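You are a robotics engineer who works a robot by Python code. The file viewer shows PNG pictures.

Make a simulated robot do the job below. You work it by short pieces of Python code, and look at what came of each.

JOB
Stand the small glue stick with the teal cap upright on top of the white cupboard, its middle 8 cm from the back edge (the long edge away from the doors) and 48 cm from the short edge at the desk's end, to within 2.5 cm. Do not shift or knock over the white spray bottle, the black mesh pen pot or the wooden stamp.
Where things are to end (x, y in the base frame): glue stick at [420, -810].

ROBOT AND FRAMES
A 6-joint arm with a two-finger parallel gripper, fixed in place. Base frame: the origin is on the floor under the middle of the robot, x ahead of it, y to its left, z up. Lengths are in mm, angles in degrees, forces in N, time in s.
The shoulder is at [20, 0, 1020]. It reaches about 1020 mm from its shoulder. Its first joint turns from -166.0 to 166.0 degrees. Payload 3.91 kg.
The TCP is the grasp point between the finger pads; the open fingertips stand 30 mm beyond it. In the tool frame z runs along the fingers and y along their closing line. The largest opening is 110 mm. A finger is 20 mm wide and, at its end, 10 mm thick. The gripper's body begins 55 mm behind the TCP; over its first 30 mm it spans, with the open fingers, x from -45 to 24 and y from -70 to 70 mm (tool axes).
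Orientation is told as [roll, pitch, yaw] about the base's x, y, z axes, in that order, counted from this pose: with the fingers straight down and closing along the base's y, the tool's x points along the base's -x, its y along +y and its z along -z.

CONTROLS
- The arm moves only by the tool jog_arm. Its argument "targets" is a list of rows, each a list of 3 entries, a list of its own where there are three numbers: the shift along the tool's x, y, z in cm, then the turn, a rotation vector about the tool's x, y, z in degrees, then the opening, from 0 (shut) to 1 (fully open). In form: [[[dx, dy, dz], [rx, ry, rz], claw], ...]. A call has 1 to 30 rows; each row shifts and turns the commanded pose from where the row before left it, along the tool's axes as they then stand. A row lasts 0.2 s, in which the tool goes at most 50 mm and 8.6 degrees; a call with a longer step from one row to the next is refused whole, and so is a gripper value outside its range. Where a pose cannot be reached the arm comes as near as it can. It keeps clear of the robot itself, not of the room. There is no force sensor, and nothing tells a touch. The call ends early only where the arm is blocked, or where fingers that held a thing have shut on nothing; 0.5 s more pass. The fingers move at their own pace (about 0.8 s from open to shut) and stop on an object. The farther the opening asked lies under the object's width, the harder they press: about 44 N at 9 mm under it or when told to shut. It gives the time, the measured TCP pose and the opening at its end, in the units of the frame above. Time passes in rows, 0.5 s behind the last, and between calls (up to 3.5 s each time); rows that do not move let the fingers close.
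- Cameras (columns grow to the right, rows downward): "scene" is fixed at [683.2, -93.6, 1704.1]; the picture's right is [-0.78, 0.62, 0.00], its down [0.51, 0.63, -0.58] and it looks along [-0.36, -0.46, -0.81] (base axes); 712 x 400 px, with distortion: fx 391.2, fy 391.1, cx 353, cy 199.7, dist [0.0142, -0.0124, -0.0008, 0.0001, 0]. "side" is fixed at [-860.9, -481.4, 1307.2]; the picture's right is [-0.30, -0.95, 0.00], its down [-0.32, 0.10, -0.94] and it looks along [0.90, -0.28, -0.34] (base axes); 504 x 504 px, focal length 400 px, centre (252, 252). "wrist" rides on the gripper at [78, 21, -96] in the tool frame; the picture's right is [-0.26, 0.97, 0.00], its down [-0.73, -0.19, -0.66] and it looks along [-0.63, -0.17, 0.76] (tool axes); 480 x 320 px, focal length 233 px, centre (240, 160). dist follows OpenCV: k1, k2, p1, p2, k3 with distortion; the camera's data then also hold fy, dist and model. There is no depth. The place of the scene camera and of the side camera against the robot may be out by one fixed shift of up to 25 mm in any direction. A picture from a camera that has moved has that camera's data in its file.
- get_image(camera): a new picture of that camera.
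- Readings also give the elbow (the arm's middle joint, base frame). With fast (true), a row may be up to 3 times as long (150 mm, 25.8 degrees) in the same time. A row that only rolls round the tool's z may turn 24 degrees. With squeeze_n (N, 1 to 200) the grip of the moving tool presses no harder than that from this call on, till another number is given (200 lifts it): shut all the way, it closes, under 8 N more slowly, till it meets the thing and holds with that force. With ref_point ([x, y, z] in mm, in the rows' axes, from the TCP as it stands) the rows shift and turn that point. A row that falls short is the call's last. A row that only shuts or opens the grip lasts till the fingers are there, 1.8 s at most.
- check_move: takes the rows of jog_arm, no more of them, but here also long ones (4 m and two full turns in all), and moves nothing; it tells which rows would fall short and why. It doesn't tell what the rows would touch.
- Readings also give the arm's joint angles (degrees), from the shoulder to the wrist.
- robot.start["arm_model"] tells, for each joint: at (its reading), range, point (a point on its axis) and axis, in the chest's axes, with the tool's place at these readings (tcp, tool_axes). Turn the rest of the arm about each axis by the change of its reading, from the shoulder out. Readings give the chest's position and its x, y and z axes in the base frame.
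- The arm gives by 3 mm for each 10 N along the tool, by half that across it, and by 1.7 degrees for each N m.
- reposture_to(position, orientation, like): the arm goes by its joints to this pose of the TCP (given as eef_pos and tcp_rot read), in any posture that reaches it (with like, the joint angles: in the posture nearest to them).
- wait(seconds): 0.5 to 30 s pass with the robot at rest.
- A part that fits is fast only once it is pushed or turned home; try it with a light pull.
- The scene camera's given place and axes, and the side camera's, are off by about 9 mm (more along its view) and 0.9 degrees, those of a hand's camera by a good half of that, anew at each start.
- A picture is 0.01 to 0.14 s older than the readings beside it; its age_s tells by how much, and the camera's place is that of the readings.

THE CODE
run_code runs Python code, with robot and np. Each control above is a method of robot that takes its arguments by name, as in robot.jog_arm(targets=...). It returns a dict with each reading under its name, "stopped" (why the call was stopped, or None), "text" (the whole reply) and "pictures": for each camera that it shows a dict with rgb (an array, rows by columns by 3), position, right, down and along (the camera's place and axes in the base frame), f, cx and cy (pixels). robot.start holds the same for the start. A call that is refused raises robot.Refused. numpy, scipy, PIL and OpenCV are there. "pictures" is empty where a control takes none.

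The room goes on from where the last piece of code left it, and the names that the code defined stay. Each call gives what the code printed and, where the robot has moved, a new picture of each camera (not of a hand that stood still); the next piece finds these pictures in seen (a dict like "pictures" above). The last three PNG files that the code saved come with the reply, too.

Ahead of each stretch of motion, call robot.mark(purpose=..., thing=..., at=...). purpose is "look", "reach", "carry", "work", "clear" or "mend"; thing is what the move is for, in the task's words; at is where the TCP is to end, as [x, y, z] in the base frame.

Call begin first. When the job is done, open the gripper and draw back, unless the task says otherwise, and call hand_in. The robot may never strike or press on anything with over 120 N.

Request:
begin()

```text
The code runs in /workdir/runs/start0.
t: 0.0
eef_pos: [33.8, -469.1, 1038.1]
tcp_rot: [0.0, 0.1, 0.1]
finger_gap: 110.0
joint angles: [88.3, 19.5, 0.0, 93.3, 0.0, 67.2, -88.3]
elbow: [23.3, -110.6, 1423.6]
chest position: [0.7, 1.0, 1020.5]
chest axes: [[1.0, 0.0002, 0.0], [-0.0002, 1.0, 0.0], [0.0, 0.0, 1.0]]
at 0 s; pictures: scene, wrist, side
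```

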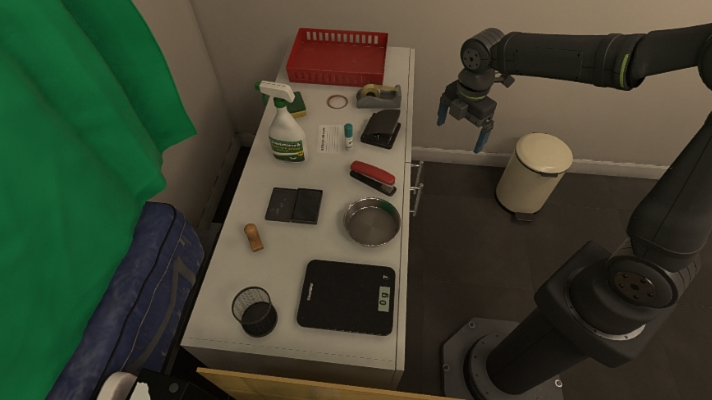

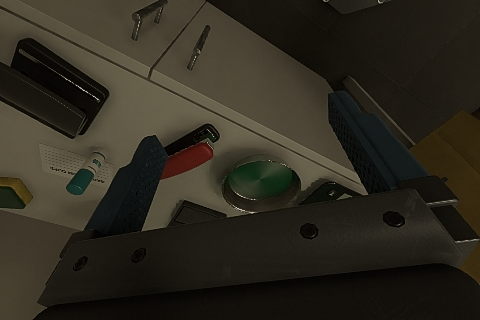

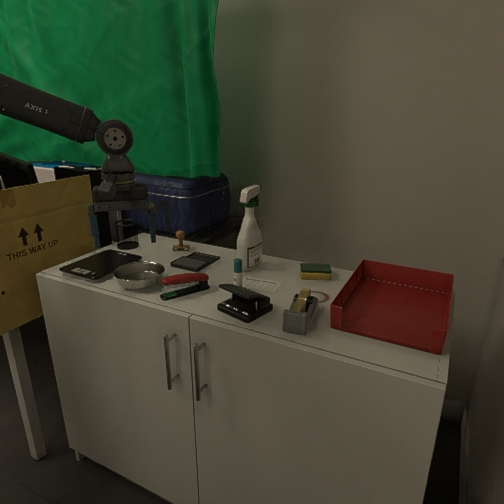

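```python
from PIL import Image
import cv2
S=robot.start
for k,v in S.items():
    if k!='pictures': print(k, v)
for c,p in S['pictures'].items():
    print(c,{k:(v if k!='rgb' else v.shape) for k,v in p.items()})
def crop(p,box,s,name,gamma=0.7):
    im=p['rgb'] if isinstance(p,dict) else p
    x0,y0,x1,y1=box
    a=im[y0:y1,x0:x1].astype(np.float32)/255
    a=cv2.resize(a,None,fx=s,fy=s,interpolation=cv2.INTER_CUBIC).clip(0,1)**gamma
    Image.fromarray((a*255).astype(np.uint8)).save(name)
P0=S['pictures']
crop(P0['scene'],(160,10,460,400),3,'a.png')
crop(P0['side'],(20,160,470,400),3,'b.png')
crop(P0['wrist'],(0,0,480,320),3,'c.png')
```

```text
stopped None
text t: 0.0
eef_pos: [33.8, -469.1, 1038.1]
tcp_rot: [0.0, 0.1, 0.1]
finger_gap: 110.0
joint angles: [88.3, 19.5, 0.0, 93.3, 0.0, 67.2, -88.3]
elbow: [23.3, -110.6, 1423.6]
chest position: [0.7, 1.0, 1020.5]
chest axes: [[1.0, 0.0002, 0.0], [-0.0002, 1.0, 0.0], [0.0, 0.0, 1.0]]
t 0.0
eef_pos [33.8, -469.1, 1038.1]
tcp_rot [0.0, 0.1, 0.1]
finger_gap 110.0
joint angles [88.3, 19.5, 0.0, 93.3, 0.0, 67.2, -88.3]
elbow [23.3, -110.6, 1423.6]
chest position [0.7, 1.0, 1020.5]
chest axes [[1.0, 0.0002, 0.0], [-0.0002, 1.0, 0.0], [0.0, 0.0, 1.0]]
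arm_model {'at': [88.28, 19.54, 0.0, 93.26, -0.01, 67.2, -88.28], 'range': [[-164.0, 164.0], [-84.0, 118.0], [0.0, 0.0], [2.0, 152.0], [-164.0, 164.0], [-115.0, 115.0], [-172.0, 172.0]], 'point': [[20.0, 0.0, -170.0], [20.0, 0.0, 0.0], [21.3, -42.1, 118.7], [23.4, -112.2, 405.8], [26.6, -218.5, 328.6], [34.1, -469.1, 223.1], [34.1, -469.1, 153.1]], 'axis': [[0.0, 0.0, -1.0], [0.9995, 0.0301, 0.0], [0.0, 0.0, 0.0], [0.9995, 0.0301, 0.0], [0.0277, -0.9214, -0.3876], [0.9995, 0.0301, -0.0001], [-0.0001, 0.0001, -1.0]], 'slides': [False, False, False, False, False, False, False], 'tcp': [34.1, -469.1, 18.1], 'tool_axes': [[-1.0, -0.0001, 0.0001], [-0.0001, 1.0, 0.0001], [-0.0001, 0.0001, -1.0]]}
scene {'position': array([ 683.2,  -93.6, 1704.1]), 'right': array([-0.7819,  0.6234,  0.    ]), 'down': array([ 0.5058,  0.6345, -0.5844]), 'along': array([-0.3643, -0.457 , -0.8114]), 'f': 391.2, 'cx': 353.0, 'cy': 199.7, 'fy': 391.1, 'dist': array([ 0.0142, -0.0124, -0.0008,  0.0001,  0.    ]), 'model': 'radial', 'age_s': 0.025, 'rgb': (400, 712, 3)}
wrist {'position': array([ -42.8, -448.1, 1133.7]), 'right': array([0.2578, 0.9662, 0.0023]), 'down': array([ 0.728 , -0.1958,  0.657 ]), 'along': array([ 0.6353, -0.1676, -0.7539]), 'f': 232.7, 'cx': 240.0, 'cy': 160.0, 'age_s': 0.039, 'rgb': (320, 480, 3)}
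side {'position': array([-860.9, -481.4, 1307.2]), 'right': array([-0.2987, -0.9543,  0.    ]), 'down': array([-0.32  ,  0.1002, -0.9421]), 'along': array([ 0.8991, -0.2814, -0.3353]), 'f': 400.1, 'cx': 252.0, 'cy': 252.0, 'age_s': 0.02, 'rgb': (504, 504, 3)}
at 0 s; pictures: a.png, b.png, c.png
```

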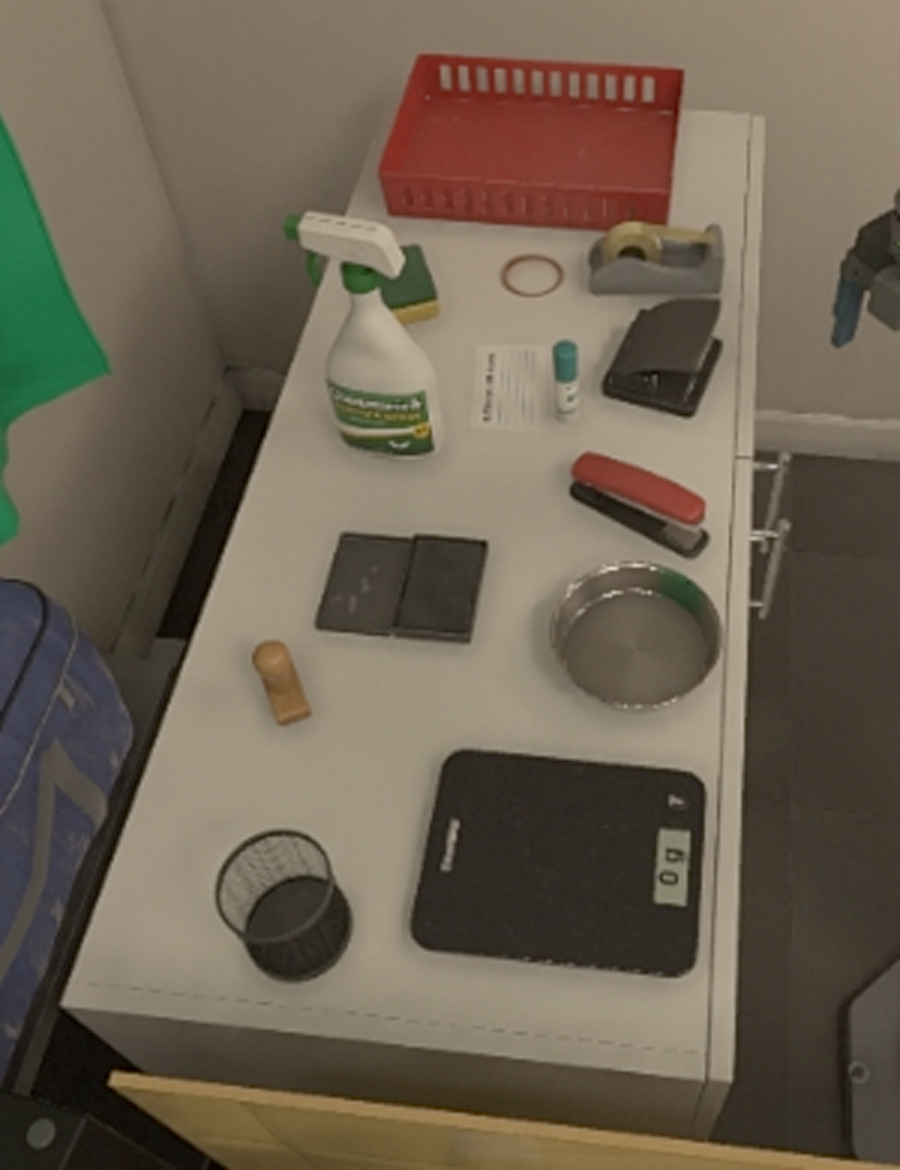

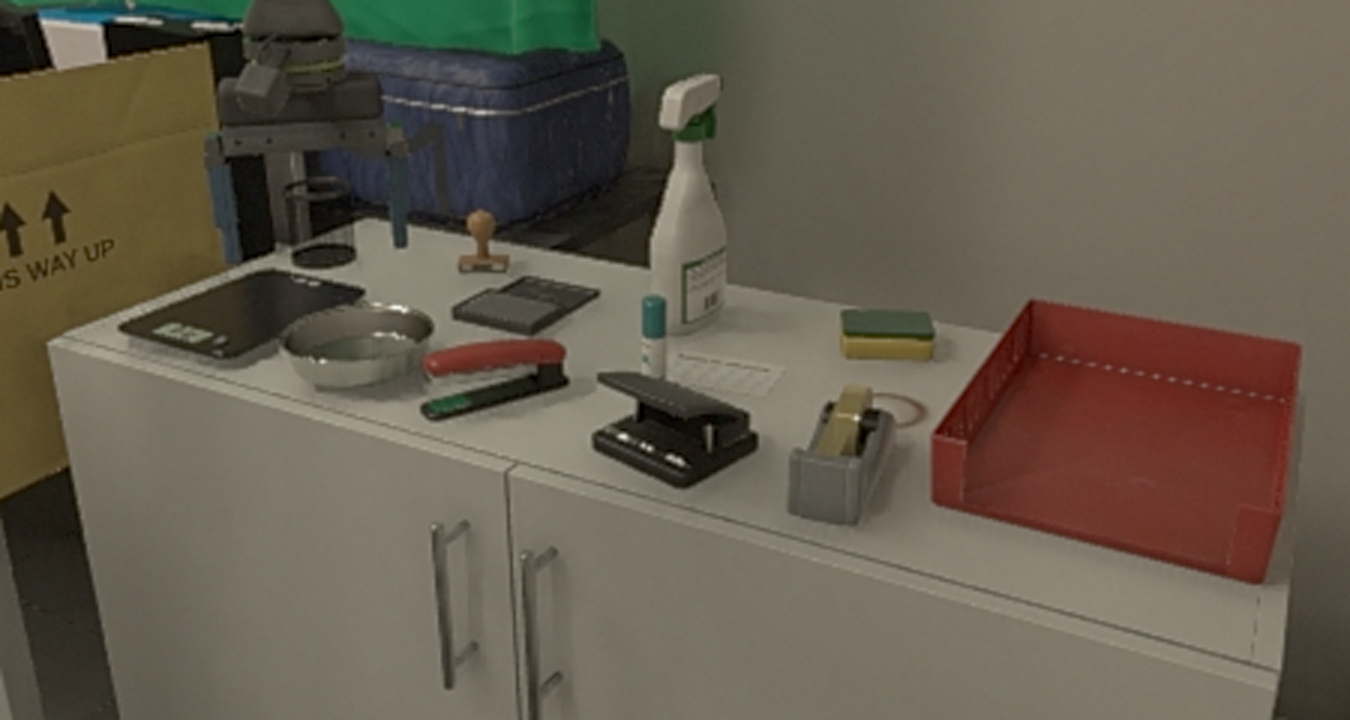

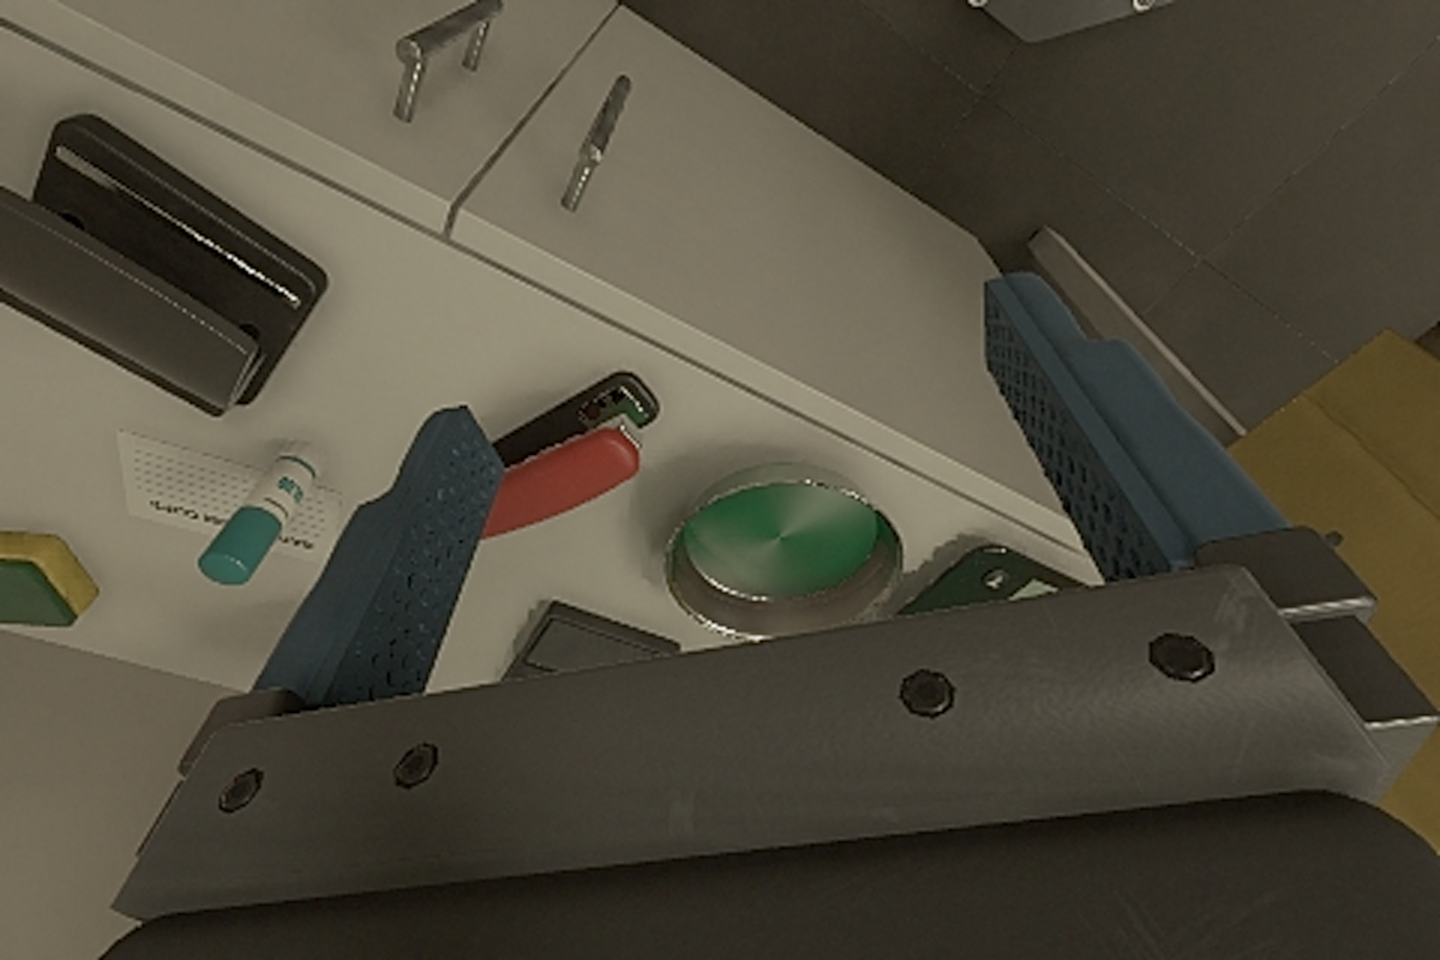

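```python
def ray(p,u,v):
    K=np.array([[p['f'],0,p['cx']],[0,p.get('fy',p['f']),p['cy']],[0,0,1]])
    d=p.get('dist',None)
    xy=cv2.undistortPoints(np.array([[[u,v]]],float),K,None if d is None else np.array(d))[0,0]
    r=xy[0]*p['right']+xy[1]*p['down']+p['along']
    return np.array(p['position'],float), r/np.linalg.norm(r)
def proj(p,X):
    X=np.atleast_2d(np.array(X,float))-p['position']
    c=np.stack([X@p['right'],X@p['down'],X@p['along']],1)
    K=np.array([[p['f'],0,p['cx']],[0,p.get('fy',p['f']),p['cy']],[0,0,1]])
    d=p.get('dist',None)
    return cv2.projectPoints(c,np.zeros(3),np.zeros(3),K,None if d is None else np.array(d))[0][:,0]
def tri(obs):
    A=np.zeros((3,3));b=np.zeros(3);R=[]
    for p,u,v in obs:
        o,r=ray(p,u,v);M=np.eye(3)-np.outer(r,r);A+=M;b+=M@o;R.append((o,M))
    X=np.linalg.solve(A,b)
    return X.round(1),[round(float(np.linalg.norm(M@(X-o))),1) for o,M in R]
def onz(p,u,v,z):
    o,r=ray(p,u,v);return (o+r*(z-o[2])/r[2]).round(1)
def avg(cam,n=6):
    L=[robot.get_image(camera=cam)['pictures'][cam] for _ in range(n)]
    p=dict(L[-1]);p['rgb']=np.mean([l['rgb'].astype(np.float32) for l in L],0)
    return p
A0={c:avg(c,3) for c in ['scene','side','wrist']}
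for c in A0: print(c,np.abs(A0[c]['rgb']-P0[c]['rgb']).mean(),A0[c]['position'])
crop(A0['scene'],(320,110,380,160),16,'a.png')
crop(A0['side'],(210,245,270,295),16,'b.png')
crop(A0['wrist'],(50,135,125,205),12,'c.png')
sc=lambda x,y:(A0['scene'],160+(x+.5)/3-.5,10+(y+.5)/3-.5)
sd=lambda x,y:(A0['side'],20+(x+.5)/3-.5,160+(y+.5)/3-.5)
wr=lambda x,y:(A0['wrist'],(x+.5)/3-.5,(y+.5)/3-.5)
print('cap top',tri([sc(566,349),sd(654,299),wr(224,567)]))
print('door gap',tri([sc(753,458),sd(508,470),wr(453,205)]))
print('door gap in',tri([sc(736,457),sd(518,463),wr(446,238)]))
print('front desk corner',tri([sc(731,1080),sd(48,343)]))
print('back desk corner',tri([sc(61,1005),sd(372,219)]))
print('front far corner',tri([sc(765,116),sd(1277,683)]))
print('stamp knob',tri([sc(271,658),sd(481,223)]))
print('spray top',tri([sc(305,215),sd(712,76)]))
```

```text
scene 0.6967178 [ 683.2  -93.6 1704.1]
side 0.7674495 [-860.9 -481.4 1307.2]
wrist 6.202908 [ -42.8 -448.1 1133.7]
cap top (array([ 160.3, -762.5,  899.1]), [6.0, 9.6, 11.5])
door gap (array([  47.5, -599.6,  805.5]), [7.0, 6.7, 9.7])
door gap in (array([  60.3, -610.9,  804.6]), [6.5, 6.2, 9.0])
front desk corner (array([ 477. , -176.2,  811. ]), [2.7, 2.7])
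back desk corner (array([ 828.8, -526.7,  814.2]), [2.3, 2.3])
front far corner (array([ -365.6, -1023. ,   804.9]), [1.9, 1.9])
stamp knob (array([ 566.2, -649.8,  875. ]), [0.1, 0.1])
spray top (array([ 353.7, -877.5, 1079. ]), [1.3, 1.3])
at 0 s; pictures: a.png, b.png, c.png
```

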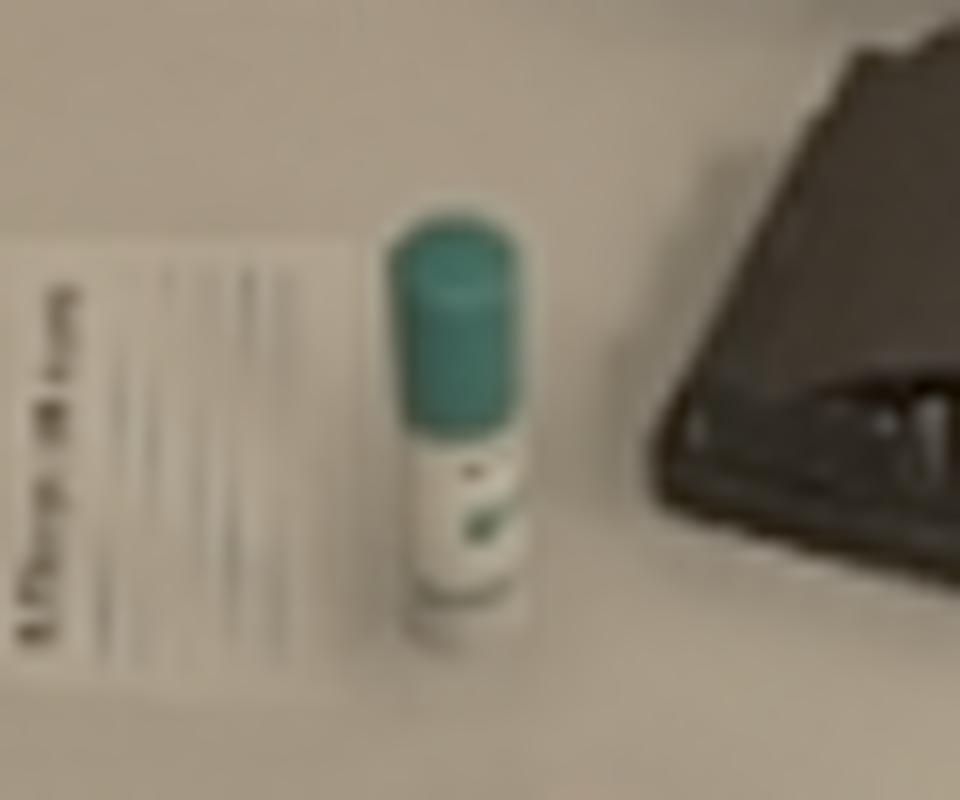

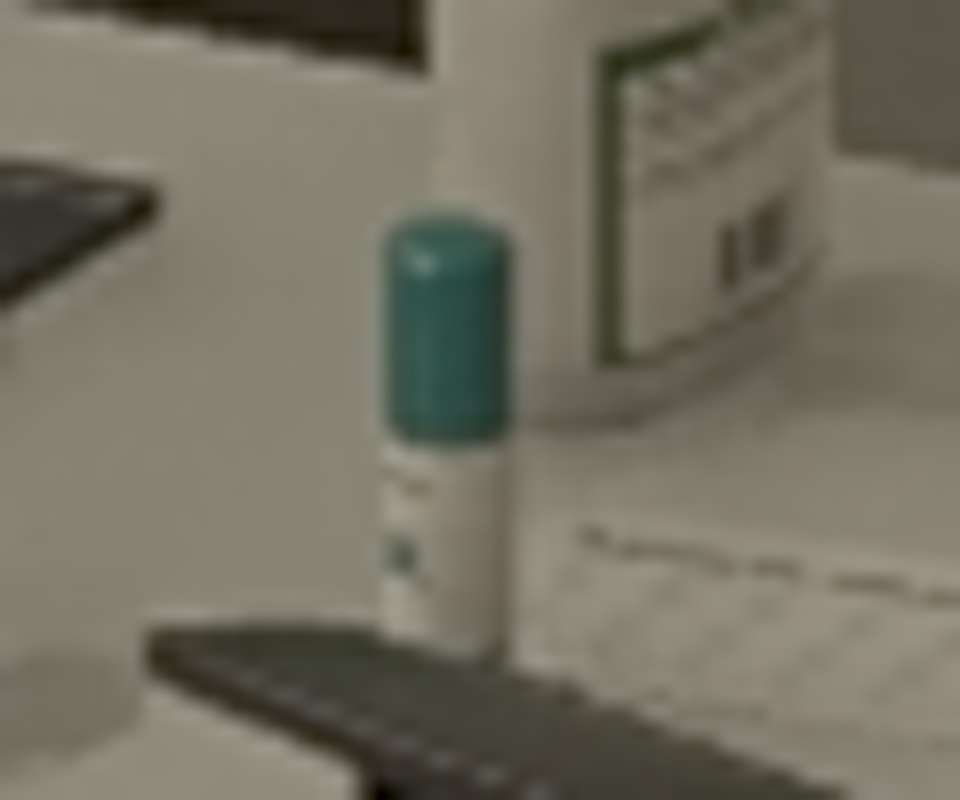

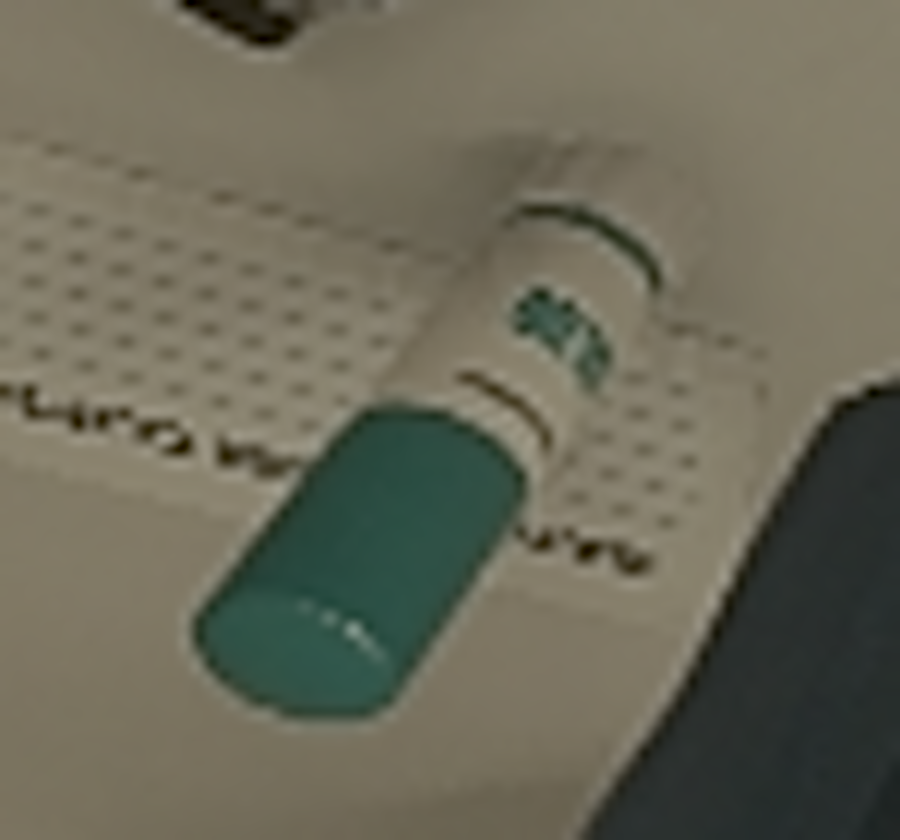

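```python
def cropm(p,box,s,name,pts=(),gamma=0.6,lines=()):
    x0,y0,x1,y1=box
    a=p['rgb'][y0:y1,x0:x1].astype(np.float32)/255
    a=(cv2.resize(a,None,fx=s,fy=s,interpolation=cv2.INTER_CUBIC).clip(0,1)**gamma*255).astype(np.uint8).copy()
    T=lambda u,v:(int(round((u-x0+.5)*s-.5)),int(round((v-y0+.5)*s-.5)))
    if len(pts):
        for u,v in proj(p,pts): cv2.circle(a,T(u,v),3,(255,0,0),-1)
    for L in lines:
        q=proj(p,L)
        for i in range(len(q)-1): cv2.line(a,T(*q[i]),T(*q[i+1]),(255,255,0),1)
    Image.fromarray(a).save(name)
tcp=np.array(S['eef_pos']);R0=np.diag([-1.,1,-1])
tp=[[sx*10,sy*y,30] for sx in(-1,1) for sy in(-1,1) for y in (55,65)]+[[x,y,z] for x in(-45,24) for y in(-70,70) for z in(-55,-85)]+[[78,21,-96],[0,0,0],[0,0,-205]]
W=tcp+np.array(tp)@R0.T
cropm(A0['scene'],(420,20,540,165),8,'a.png',W)
cropm(A0['side'],(70,110,180,260),8,'b.png',W)
cropm(A0['wrist'],(0,0,480,320),3,'c.png',W[:8])
```

```text
at 0 s; pictures: a.png, b.png, c.png
```

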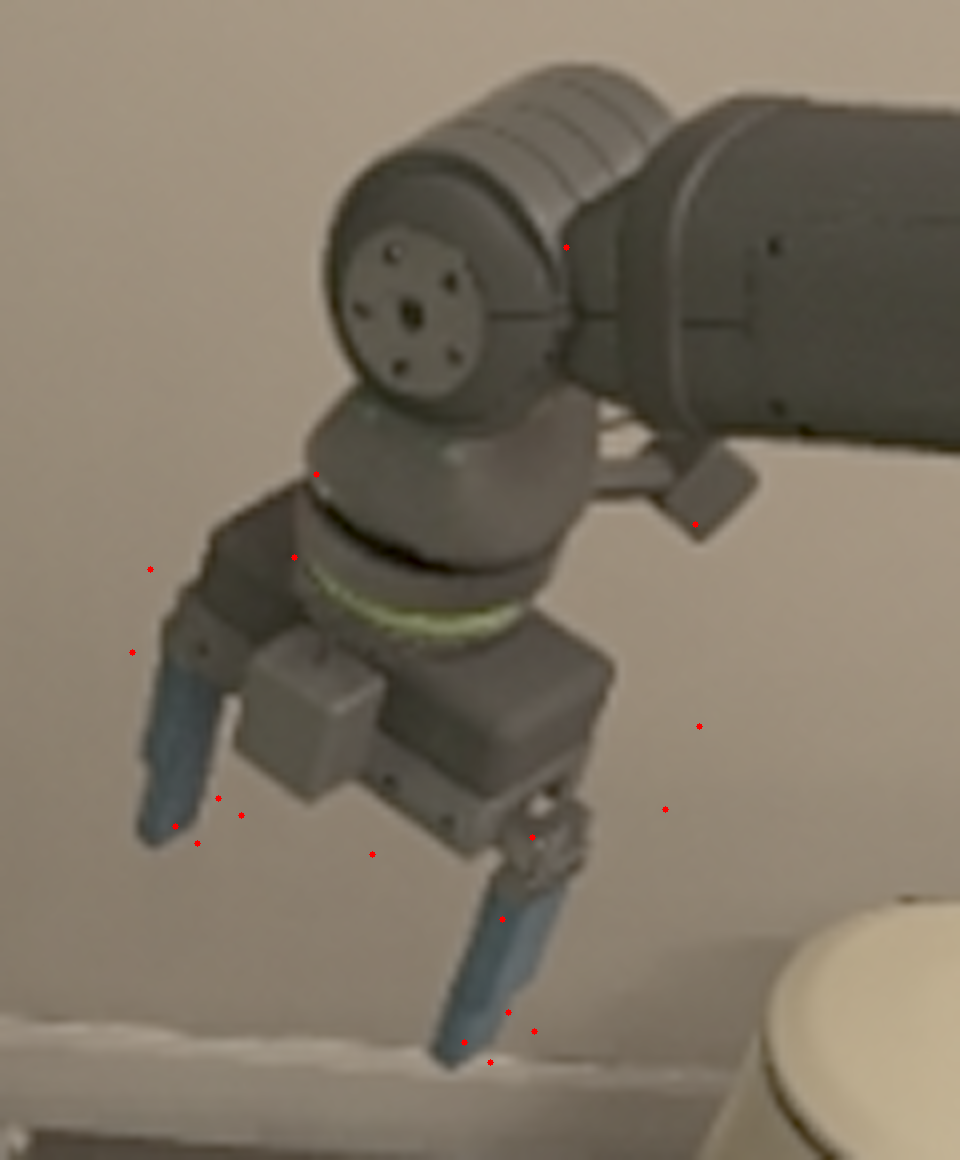

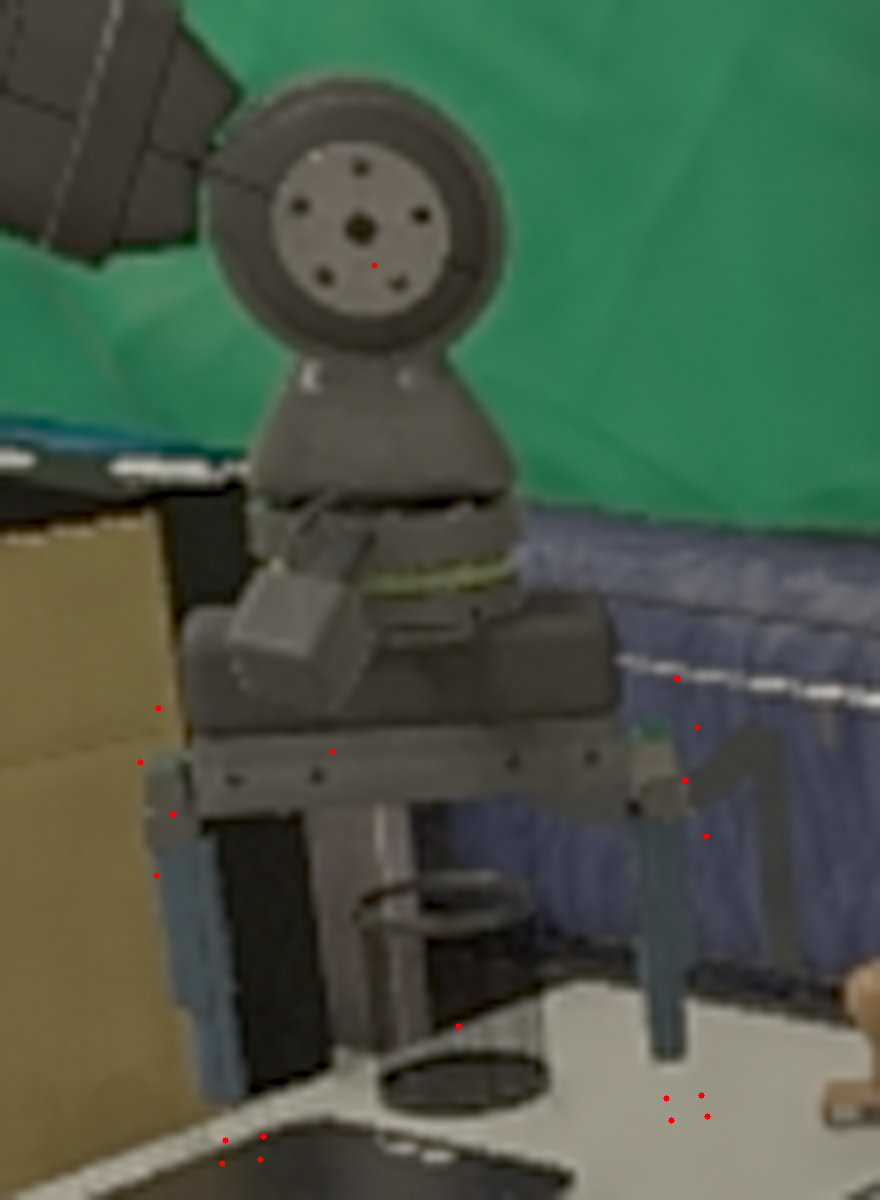

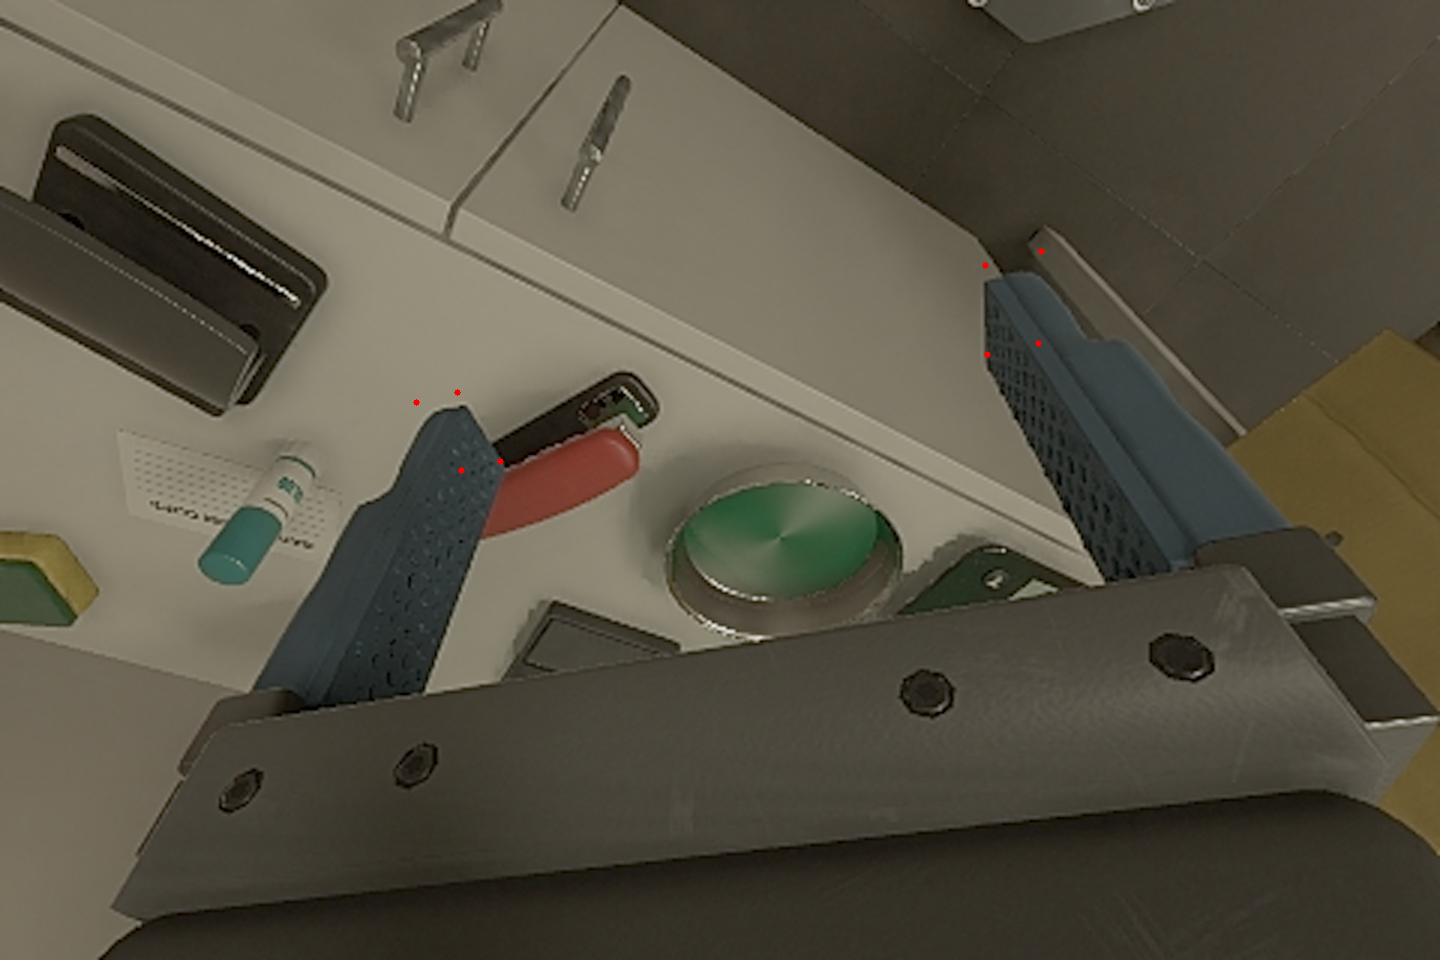

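```python
from scipy.spatial.transform import Rotation as Ro, Slerp
from scipy.optimize import least_squares
def Rtool(rpy): return Ro.from_euler('xyz',rpy,degrees=True).as_matrix()@R0
def adj(p,d):
    # d: shift (camera axes, mm), rotation (camera axes, deg)
    C=np.stack([p['right'],p['down'],p['along']],1)
    C2=C@Ro.from_rotvec(np.radians(d[3:6])).as_matrix()
    q=dict(p);q['position']=np.array(p['position'])+C@d[:3];q['right'],q['down'],q['along']=C2.T
    return q
def px(box,s): return lambda x,y:(box[0]+(x+.5)/s-.5,box[1]+(y+.5)/s-.5)
s3=px((160,10),3);d3=px((20,160),3);w3=px((0,0),3);s8=px((420,20),8);d8=px((70,110),8)
s16=px((320,110),16);d16=px((210,245),16);w12=px((50,135),12)
PIC={'sc0':('scene',A0['scene']),'sd0':('side',A0['side']),'w0':('wrist',A0['wrist'])}
Rt=Rtool(S['tcp_rot']);T=lambda v:tcp+Rt@np.array(v,float)
KN=[('sc0',T([0,-59,30]),s8(168,828),.7),('sc0',T([0,59,30]),s8(463,1047),.7),
    ('sd0',T([0,-59,30]),d8(668,1052),.7),('sd0',T([0,59,30]),d8(224,1095),.7),
    ('w0',T([10,-55,30]),w3(464,405),1.5),('w0',T([-10,-55,30]),w3(505,470),1.5),
    ('w0',T([10,55,30]),w3(985,281),1.5),('w0',T([-10,55,30]),w3(986,367),1.5)]
FREE={'cap':[('sc0',s16(455,258)),('sd0',d16(449,238)),('w0',w12(297,655))],
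 'gap_out':[('sc0',s3(753,458)),('sd0',d3(507,470)),('w0',w3(455,205))],
 'gap_in':[('sc0',s3(736,457)),('sd0',d3(518,463)),('w0',w3(446,238))],
 'fd':[('sc0',s3(731,1080)),('sd0',d3(48,343)),('w0',w3(979,238))],
 'bd':[('sc0',s3(61,1005)),('sd0',d3(372,219))],
 'ff':[('sc0',s3(765,116)),('sd0',d3(1277,683))],
 'knob':[('sc0',s3(271,658)),('sd0',d3(481,223))],
 'card1':[('sc0',s3(549,346)),('sd0',d3(768,395)),('w0',w3(118,429))],
 'card2':[('sc0',s3(477,345)),('sd0',d3(787,366)),('w0',w3(128,513))],
 'h1':[('sc0',s3(785,457)),('sd0',d3(526,553)),('w0',w3(408,48))],
 'h2':[('sc0',s3(784,525)),('sd0',d3(436,525)),('w0',w3(590,156))],
}
ONTOP=['gap_out','gap_in','fd','bd','ff','card1','card2']
CAPS=[('sc0',T([0,0,-205]),np.array([.9995,.0301,0]),s8(411,315)),('sd0',T([0,0,-205]),-np.array([.9995,.0301,0]),d8(361,229))]
cams=['scene','side','wrist']
def BA():
    names=list(FREE)
    X0=[tri([(PIC[k][1],*uv) for k,uv in FREE[n]])[0] for n in names]
    x0=np.r_[np.zeros(18),np.zeros(3),800,45,np.ravel(X0)]
    def un(x):
        D={c:x[6*i:6*i+6] for i,c in enumerate(cams)}
        return D,x[18:21],x[21],x[22],dict(zip(names,x[23:].reshape(-1,3)))
    def res(x,verb=False):
        D,sh,H,w,X=un(x);Q={k:adj(p,D[c]) for k,(c,p) in PIC.items()};r=[]
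        for c in cams:
            p=A0[c];C=np.stack([p['right'],p['down'],p['along']],1)
            if c=='wrist': r+=list(D[c][:3]/[2.5,2.5,4])+list(D[c][3:]/.35)
            else: r+=list((D[c][:3]-C.T@sh)/[5,5,8])+list(D[c][3:]/.6)
        r+=list(sh/12);r.append((w-45)/10)
        for k,P,uv,s in KN:
            e=proj(Q[k],P)[0]-uv;r+=list(e/s)
            if verb: print('kn',k,e.round(1))
        for k,P,a,uv in CAPS:
            e=proj(Q[k],P+a*w)[0]-uv;r+=list(e/.7)
            if verb: print('capj',k,e.round(1))
        for n in names:
            E=[]
            for k,uv in FREE[n]:
                e=proj(Q[k],X[n])[0]-uv;r+=list(e/.6);E.append(e.round(1).tolist())
            if n in ONTOP: r.append((X[n][2]-H)/1.)
            if verb: print(n,X[n].round(1),E)
        return np.array(r)
    s=least_squares(res,x0,loss='soft_l1',f_scale=2);res(s.x,True)
    cov=np.linalg.inv(s.jac.T@s.jac);sd_=np.sqrt(np.diag(cov))
    D,sh,H,w,X=un(s.x);print({c:D[c].round(2) for c in D},sh.round(1),'H',H,sd_[21],'w',w,'cap sd',sd_[23:26])
    return D,H,X
D,H,X=BA()
Qs=adj(A0['scene'],D['scene']);Qd=adj(A0['side'],D['side']);Qw=adj(A0['wrist'],D['wrist'])
u=(X['ff']-X['fd'])[:2];print(np.linalg.norm(u));u/=np.linalg.norm(u);v=(X['fd']-X['bd'])[:2];print(np.linalg.norm(v));v/=np.linalg.norm(v)
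print(u,v,'goal by edges',X['bd'][:2]+480*u+80*v)
def topview(p,z,name,xr=(-100,700),yr=(-1050,-450),s=1.5):
    xs=np.arange(xr[0],xr[1],1/s);ys=np.arange(yr[1],yr[0],-1/s)
    G=np.stack(list(np.meshgrid(xs,ys))+[np.full((len(ys),len(xs)),z)],-1)
    q=proj(p,G.reshape(-1,3)).reshape(len(ys),len(xs),2).astype(np.float32)
    a=(cv2.remap(p['rgb'].astype(np.float32)/255,q[...,0],q[...,1],cv2.INTER_CUBIC).clip(0,1)**.7*255).astype(np.uint8).copy()
    for x in range(xr[0],xr[1],100):
        cv2.line(a,(int((x-xr[0])*s),0),(int((x-xr[0])*s),a.shape[0]),(0,0,255),1);cv2.putText(a,str(x),(int((x-xr[0])*s)+2,12),0,.45,(255,255,0))
    for y in range(-1000,yr[1],100):
        cv2.line(a,(0,int((yr[1]-y)*s)),(a.shape[1],int((yr[1]-y)*s)),(0,0,255),1);cv2.putText(a,str(y),(2,int((yr[1]-y)*s)-2),0,.45,(255,255,0))
    cv2.circle(a,(int((420-xr[0])*s),int((yr[1]+810)*s)),int(10*s),(255,0,0),1)
    Image.fromarray(a).save(name)
topview(Qs,H,'a.png')
cropm(Qs,(245,70,325,175),10,'b.png',[[420,-810,H]])
cropm(Qd,(215,175,285,285),10,'c.png',[[420,-810,H]])
```

```text
kn sc0 [ 1.4 -0.8]
kn sc0 [ 0.4 -1.1]
kn sd0 [ 0.3 -0.1]
kn sd0 [ 1.3 -0.1]
kn w0 [ 3.3 -0.1]
kn w0 [ 3.  -0.2]
kn w0 [-2.5 -0.1]
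kn w0 [-2.5 -1.3]
capj sc0 [0.  0.2]
capj sd0 [-0.5 -1.1]
cap [ 151.8 -762.   890.5] [[0.3, -0.1], [0.6, -0.3], [0.3, -0.0]]
gap_out [  40.9 -597.3  794. ] [[-0.1, 0.5], [-0.2, 0.5], [-0.3, 0.1]]
gap_in [  54.1 -609.3  793.8] [[-0.3, 0.6], [-0.1, -0.2], [-0.1, -0.2]]
fd [ 458.4 -177.8  792.1] [[-0.2, -0.7], [0.6, 1.5], [75.8, 113.3]]
bd [ 816.3 -528.1  793.1] [[-0.2, -0.4], [-0.8, -0.2]]
ff [ -379.5 -1021.2   793.3] [[-0.2, -0.8], [-0.2, 0.1]]
knob [ 550.1 -652.8  856. ] [[0.2, 0.2], [0.3, -0.3]]
card1 [ 107.8 -856.   793.9] [[-1.3, 0.4], [-1.4, 0.6], [-0.6, -0.1]]
card2 [ 166.4 -903.6  794.1] [[-0.3, 0.5], [0.2, -0.0], [-0.0, -0.3]]
h1 [ -19.2 -600.9  749.7] [[0.5, 0.4], [-0.1, 0.1], [-0.3, 0.2]]
h2 [  47.8 -535.7  750.5] [[0.0, 0.6], [0.0, -0.4], [-0.2, -0.2]]
{'scene': array([12.39, -8.22, 10.45, -0.4 ,  0.04, -0.16]), 'side': array([ 2.64,  4.78, -2.89, -0.79,  0.09,  0.31]), 'wrist': array([-5.85, -3.85, -7.53, -0.94,  1.52,  0.89])} [-11.8  -0.4  -1.5] H 793.5026431652506 2.431153798731925 w 45.80411336277183 cap sd [2.38260466 2.42900314 2.12956169]
1188.835104524004
500.7332465475935
[-0.70479996 -0.7094061 ] [-0.71469227  0.69943903] goal by edges [ 420.80719254 -812.61079519]
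at 0 s; pictures: a.png, b.png, c.png
```

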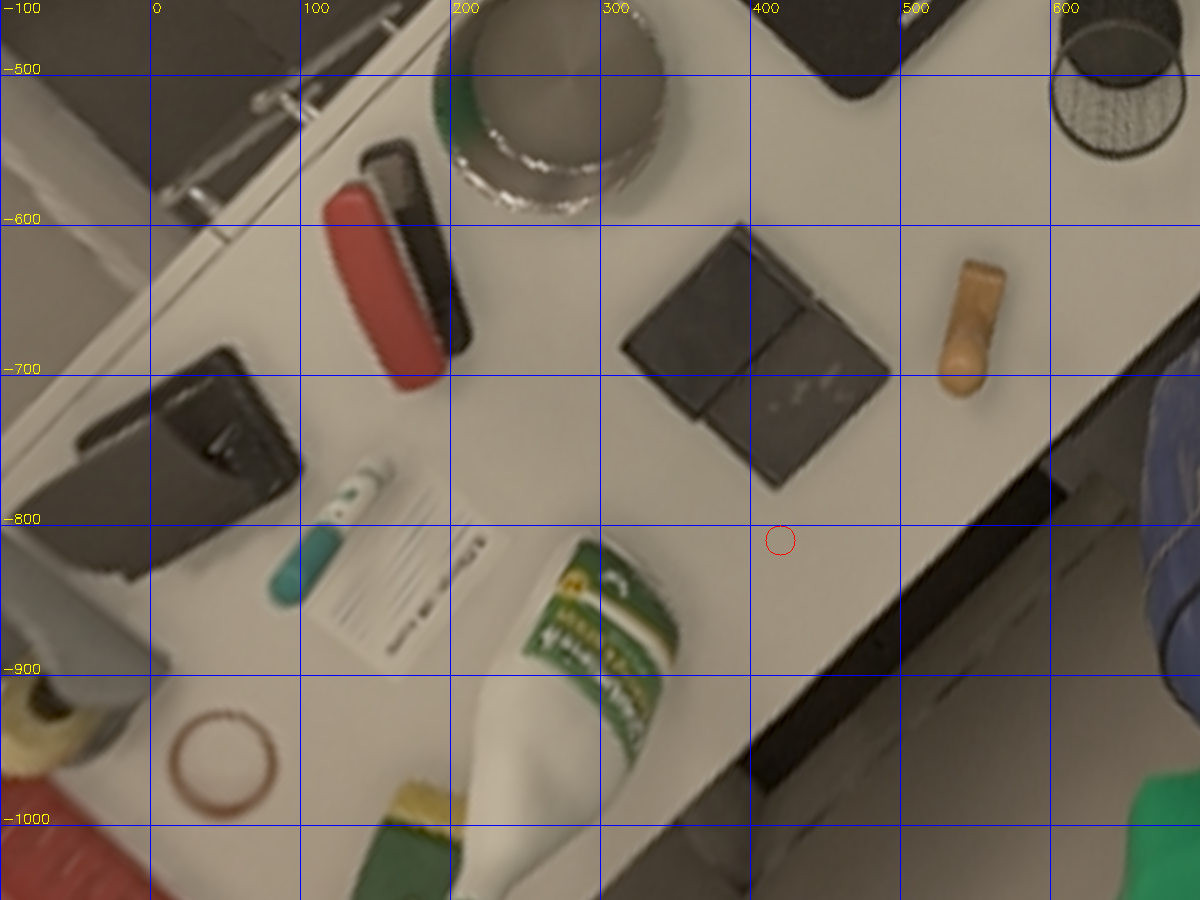

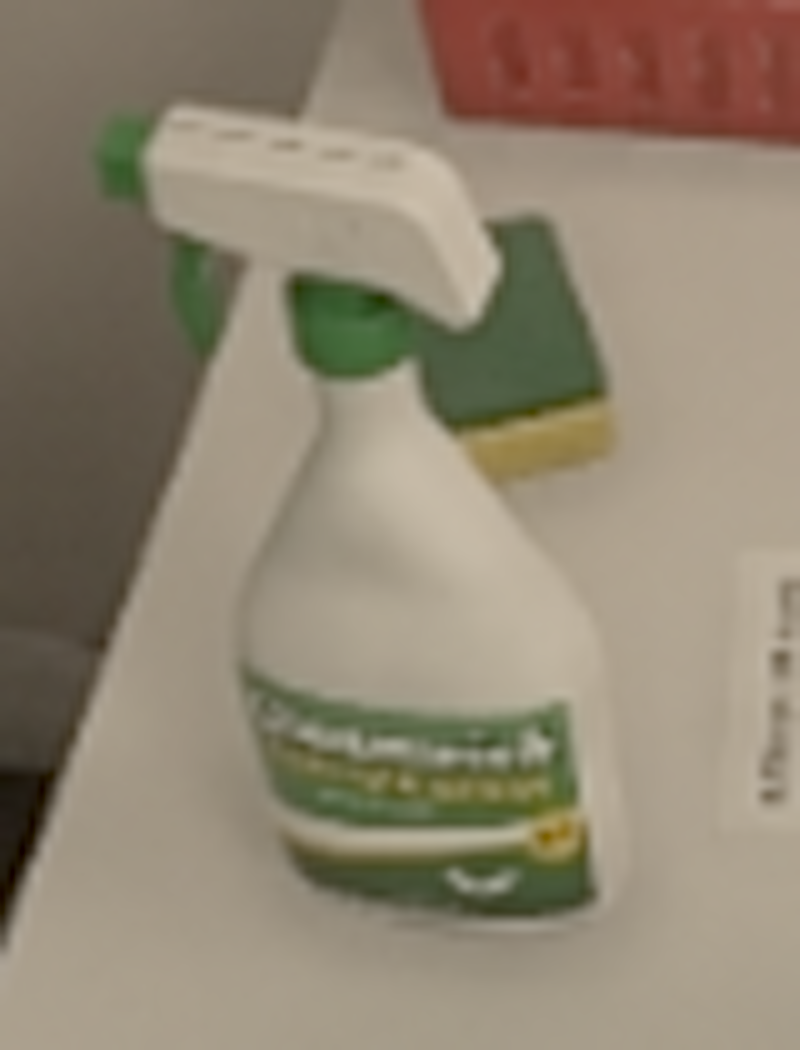

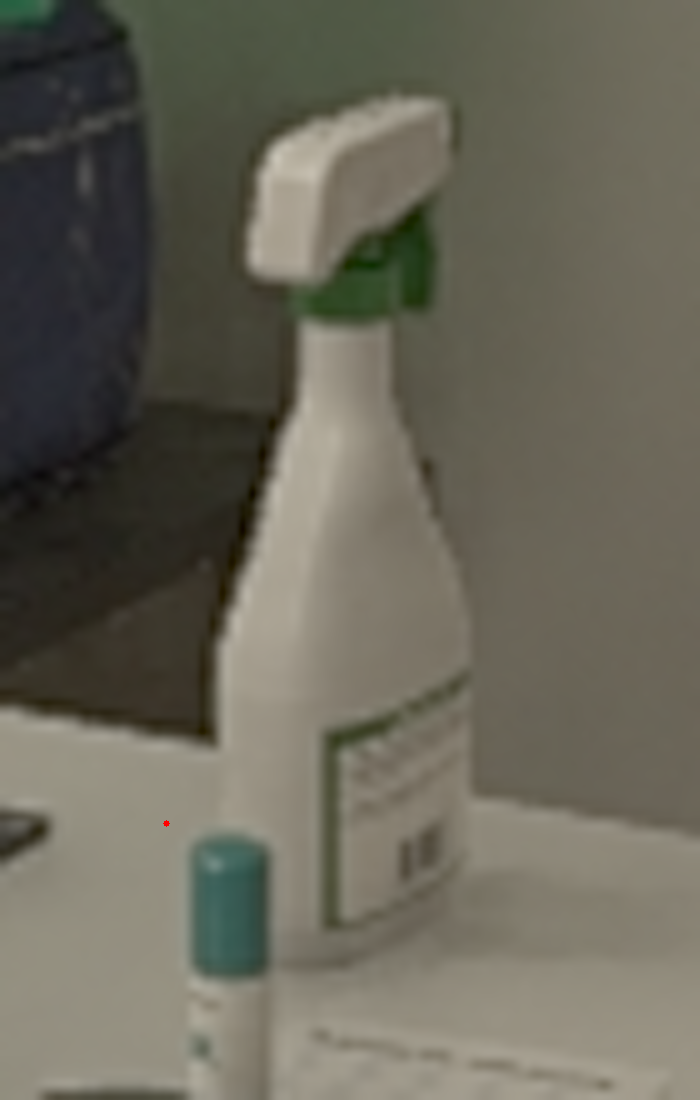

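```python
FREE['fd']=FREE['fd'][:2]
D,H,X=BA()
Qs=adj(A0['scene'],D['scene']);Qd=adj(A0['side'],D['side']);Qw=adj(A0['wrist'],D['wrist'])
u=(X['ff']-X['fd'])[:2];print(np.linalg.norm(u));u/=np.linalg.norm(u);v=(X['fd']-X['bd'])[:2];print(np.linalg.norm(v));v/=np.linalg.norm(v)
print(u,v,'goal by edges',X['bd'][:2]+480*u+80*v)
s10=px((245,70),10);d10=px((215,175),10)
print('neck',tri([(Qs,*s10(355,335)),(Qd,*d10(345,300))]))
print('head rear',tri([(Qs,*s10(487,295)),(Qd,*d10(285,275))]))
print('head front',tri([(Qs,*s10(160,125)),(Qd,*d10(420,100))]))
print('stapler front top',tri([(Qs,*s3(695,505)),(Qd,*d3(432,357)),(Qw,*w3(622,455))]))
print('stapler rear top',tri([(Qs,*s3(582,463)),(Qd,*d3(556,343))]))
print('punch lever corner',tri([(Qs,*s3(700,373)),(Qd,*d3(598,375))]), tri([(Qs,*s3(700,373)),(Qw,*w3(258,345))]))
print('base',onz(Qs,*s16(468,615),H),onz(Qw,*w12(615,215),H))
print('dia',125/16/391*np.dot(X['cap']-Qs['position'],Qs['along']),122/16/400*np.dot(X['cap']-Qd['position'],Qd['along']))
M=S['arm_model']
def fk(q):
    Rr=np.eye(3);t=np.zeros(3);pts=[]
    for i in range(7):
        a=np.array(M['axis'][i]);p=np.array(M['point'][i]);pts.append(Rr@p+t)
        if np.linalg.norm(a)<.5: continue
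        Ri=Ro.from_rotvec(a/np.linalg.norm(a)*np.radians(q[i]-M['at'][i])).as_matrix()
        t=t+Rr@(p-Ri@p);Rr=Rr@Ri
    o=np.array([0,0,1020.])
    return Rr@np.array(M['tcp'])+t+o,Rr@np.array(M['tool_axes']).T,np.array(pts)+o
def ik(P,Rg,q0):
    def r(x):
        p,Rr,_=fk(np.insert(x,2,0));return np.r_[p-P,Ro.from_matrix(Rg.T@Rr).as_rotvec()*300]
    s=least_squares(r,np.delete(q0,2));return np.insert(s.x,2,0),np.linalg.norm(s.fun)
def Rat(az,t,top=True):
    a=np.radians(az);t=np.radians(t);d=np.array([np.cos(a),np.sin(a),0]);Z=np.array([0,0,1.])
    z=d*np.sin(t)-Z*np.cos(t);x=d*np.cos(t)+Z*np.sin(t)
    if not top:x=-x
    return np.stack([x,np.cross(z,x),z],1)
for t in (35,40,45,50):
  for P,azs in(([152,-762,838],(-90,-100,-110,-125)),([420,-810,838],(-85,-90,-95,-100))):
    for az in azs:
        q,e=ik(np.array(P),Rat(az,t),np.array([80,50,0,50,20,40,-150.]));print(t,P,az,q.round(0),round(e,1))
```

```text
kn sc0 [0.5 0.2]
kn sc0 [-0.3 -0.4]
kn sd0 [-0.4  0.2]
kn sd0 [0.9 0.1]
kn w0 [-0.1 -0.2]
kn w0 [0.2 0.6]
kn w0 [-0.6 -0.6]
kn w0 [-0.2 -0.2]
capj sc0 [0.  0.2]
capj sd0 [-0.6 -0.5]
cap [ 148.  -762.8  892.9] [[0.4, 0.4], [0.3, 0.3], [-0.0, 0.3]]
gap_out [  36.1 -599.2  798.5] [[0.1, -0.1], [-0.3, 0.1], [-0.1, 0.1]]
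gap_in [  49.  -611.2  798.3] [[-0.0, -0.1], [-0.1, -0.5], [-0.0, -0.1]]
fd [ 459.9 -178.5  798.7] [[0.2, 0.1], [0.2, -0.1]]
bd [ 812.5 -529.9  798.6] [[-0.2, -0.3], [-0.8, 0.1]]
ff [ -386.  -1020.1   798.7] [[-0.1, -0.1], [-0.0, 0.1]]
knob [ 547.5 -654.   860.7] [[0.1, 0.1], [0.2, -0.1]]
card1 [ 101.8 -858.1  799. ] [[-1.0, 0.1], [-1.0, 0.6], [-0.4, -0.1]]
card2 [ 160.1 -905.7  799.3] [[0.0, 0.2], [0.6, 0.2], [0.3, -0.1]]
h1 [ -24.  -604.1  753.1] [[0.3, -0.1], [0.3, 0.0], [0.2, 0.1]]
h2 [  42.6 -539.3  753.1] [[-0.0, -0.1], [0.6, -0.2], [0.4, -0.1]]
{'scene': array([10.51, -2.8 , 10.58,  0.11,  0.2 ,  0.08]), 'side': array([ 4.87,  9.72, -7.25, -0.41,  0.12,  0.18]), 'wrist': array([-0.59, -2.12, -2.27,  0.07,  0.01,  0.09])} [-11.5  -0.5  -5.9] H 798.7492379050583 2.0944015452271465 w 42.46712547372031 cap sd [1.90250366 2.1704584  1.90303314]
1193.230575993407
497.81100693248413
[-0.708921  -0.7052879] [-0.70834133  0.70587007] goal by edges [ 415.58034597 -811.97439985]
neck (array([ 310.6, -846.4, 1009.3]), [0.3, 0.3])
head rear (array([ 284.2, -819.6, 1025.5]), [0.3, 0.3])
head front (array([ 336.5, -880.3, 1066.8]), [0.6, 0.6])
stapler front top (array([ 158.9, -555.3,  857. ]), [2.5, 1.1, 2.3])
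stapler rear top (array([ 198.6, -675.6,  839.2]), [0.7, 0.7])
punch lever corner (array([  47.4, -680. ,  867.6]), [4.7, 4.7]) (array([  49.6, -674.9,  870. ]), [1.9, 1.9])
base [ 146.9 -763.4  798.7] [ 150.6 -766.1  798.7]
dia 22.953549119990527 21.59001807916532
35 [152, -762, 838] -90 [  78.   59.    0.   65.  -18.   22. -154.] 0.0
35 [152, -762, 838] -100 [  77.   60.    0.   64.  -31.   26. -133.] 0.0
35 [152, -762, 838] -110 [  75.   61.    0.   62.  -37.   33. -118.] 0.0
35 [152, -762, 838] -125 [  73.   64.    0.   56.  -40.   44. -103.] 0.0
35 [420, -810, 838] -85 [  61.   81.    0.   21.  -19.   47. -147.] 0.0
35 [420, -810, 838] -90 [  60.   82.    0.   18.  -22.   50. -140.] 0.0
35 [420, -810, 838] -95 [  59.   84.    0.   15.  -24.   54. -135.] 0.0
35 [420, -810, 838] -100 [  59.   86.    0.   10.  -26.   59. -130.] 0.0
40 [152, -762, 838] -90 [  78.   59.    0.   68.  -30.   15. -141.] 0.0
40 [152, -762, 838] -100 [  76.   60.    0.   67.  -44.   22. -119.] 0.0
40 [152, -762, 838] -110 [  74.   61.    0.   64.  -49.   30. -106.] 0.0
40 [152, -762, 838] -125 [ 72.  64.   0.  58. -49.  42. -94.] 0.0
40 [420, -810, 838] -85 [  60.   78.    0.   27.  -25.   40. -141.] 0.0
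40 [420, -810, 838] -90 [  59.   80.    0.   25.  -28.   43. -134.] 0.0
40 [420, -810, 838] -95 [  59.   81.    0.   22.  -31.   47. -129.] 0.0
40 [420, -810, 838] -100 [  58.   83.    0.   17.  -33.   52. -124.] 0.0
45 [152, -762, 838] -90 [  78.   59.    0.   71.  -57.   10. -115.] 0.0
45 [152, -762, 838] -100 [  76.   60.    0.   69.  -64.   19. -100.] 0.0
45 [152, -762, 838] -110 [ 74.  61.   0.  67. -63.  28. -93.] 0.0
45 [152, -762, 838] -125 [ 72.  64.   0.  60. -58.  42. -86.] 0.0
45 [420, -810, 838] -85 [  60.   77.    0.   32.  -33.   33. -133.] 0.0
45 [420, -810, 838] -90 [  59.   78.    0.   30.  -37.   37. -126.] 0.0
45 [420, -810, 838] -95 [  58.   80.    0.   27.  -39.   42. -121.] 0.0
45 [420, -810, 838] -100 [  57.   82.    0.   23.  -41.   47. -117.] 0.0
50 [152, -762, 838] -90 [  78.   59.    0.   74. -101.   10.  -71.] 0.0
50 [152, -762, 838] -100 [ 75.  60.   0.  72. -86.  19. -77.] 0.0
50 [152, -762, 838] -110 [ 73.  61.   0.  69. -77.  28. -78.] 0.0
50 [152, -762, 838] -125 [ 71.  64.   0.  62. -68.  42. -77.] 0.0
50 [420, -810, 838] -85 [  59.   76.    0.   36.  -45.   28. -122.] 0.0
50 [420, -810, 838] -90 [  59.   77.    0.   34.  -48.   33. -116.] 0.0
50 [420, -810, 838] -95 [  58.   79.    0.   31.  -49.   38. -112.] 0.0
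50 [420, -810, 838] -100 [  57.   81.    0.   27.  -50.   43. -109.] 0.0
at 0 s; pictures: none, as the robot has not moved
```

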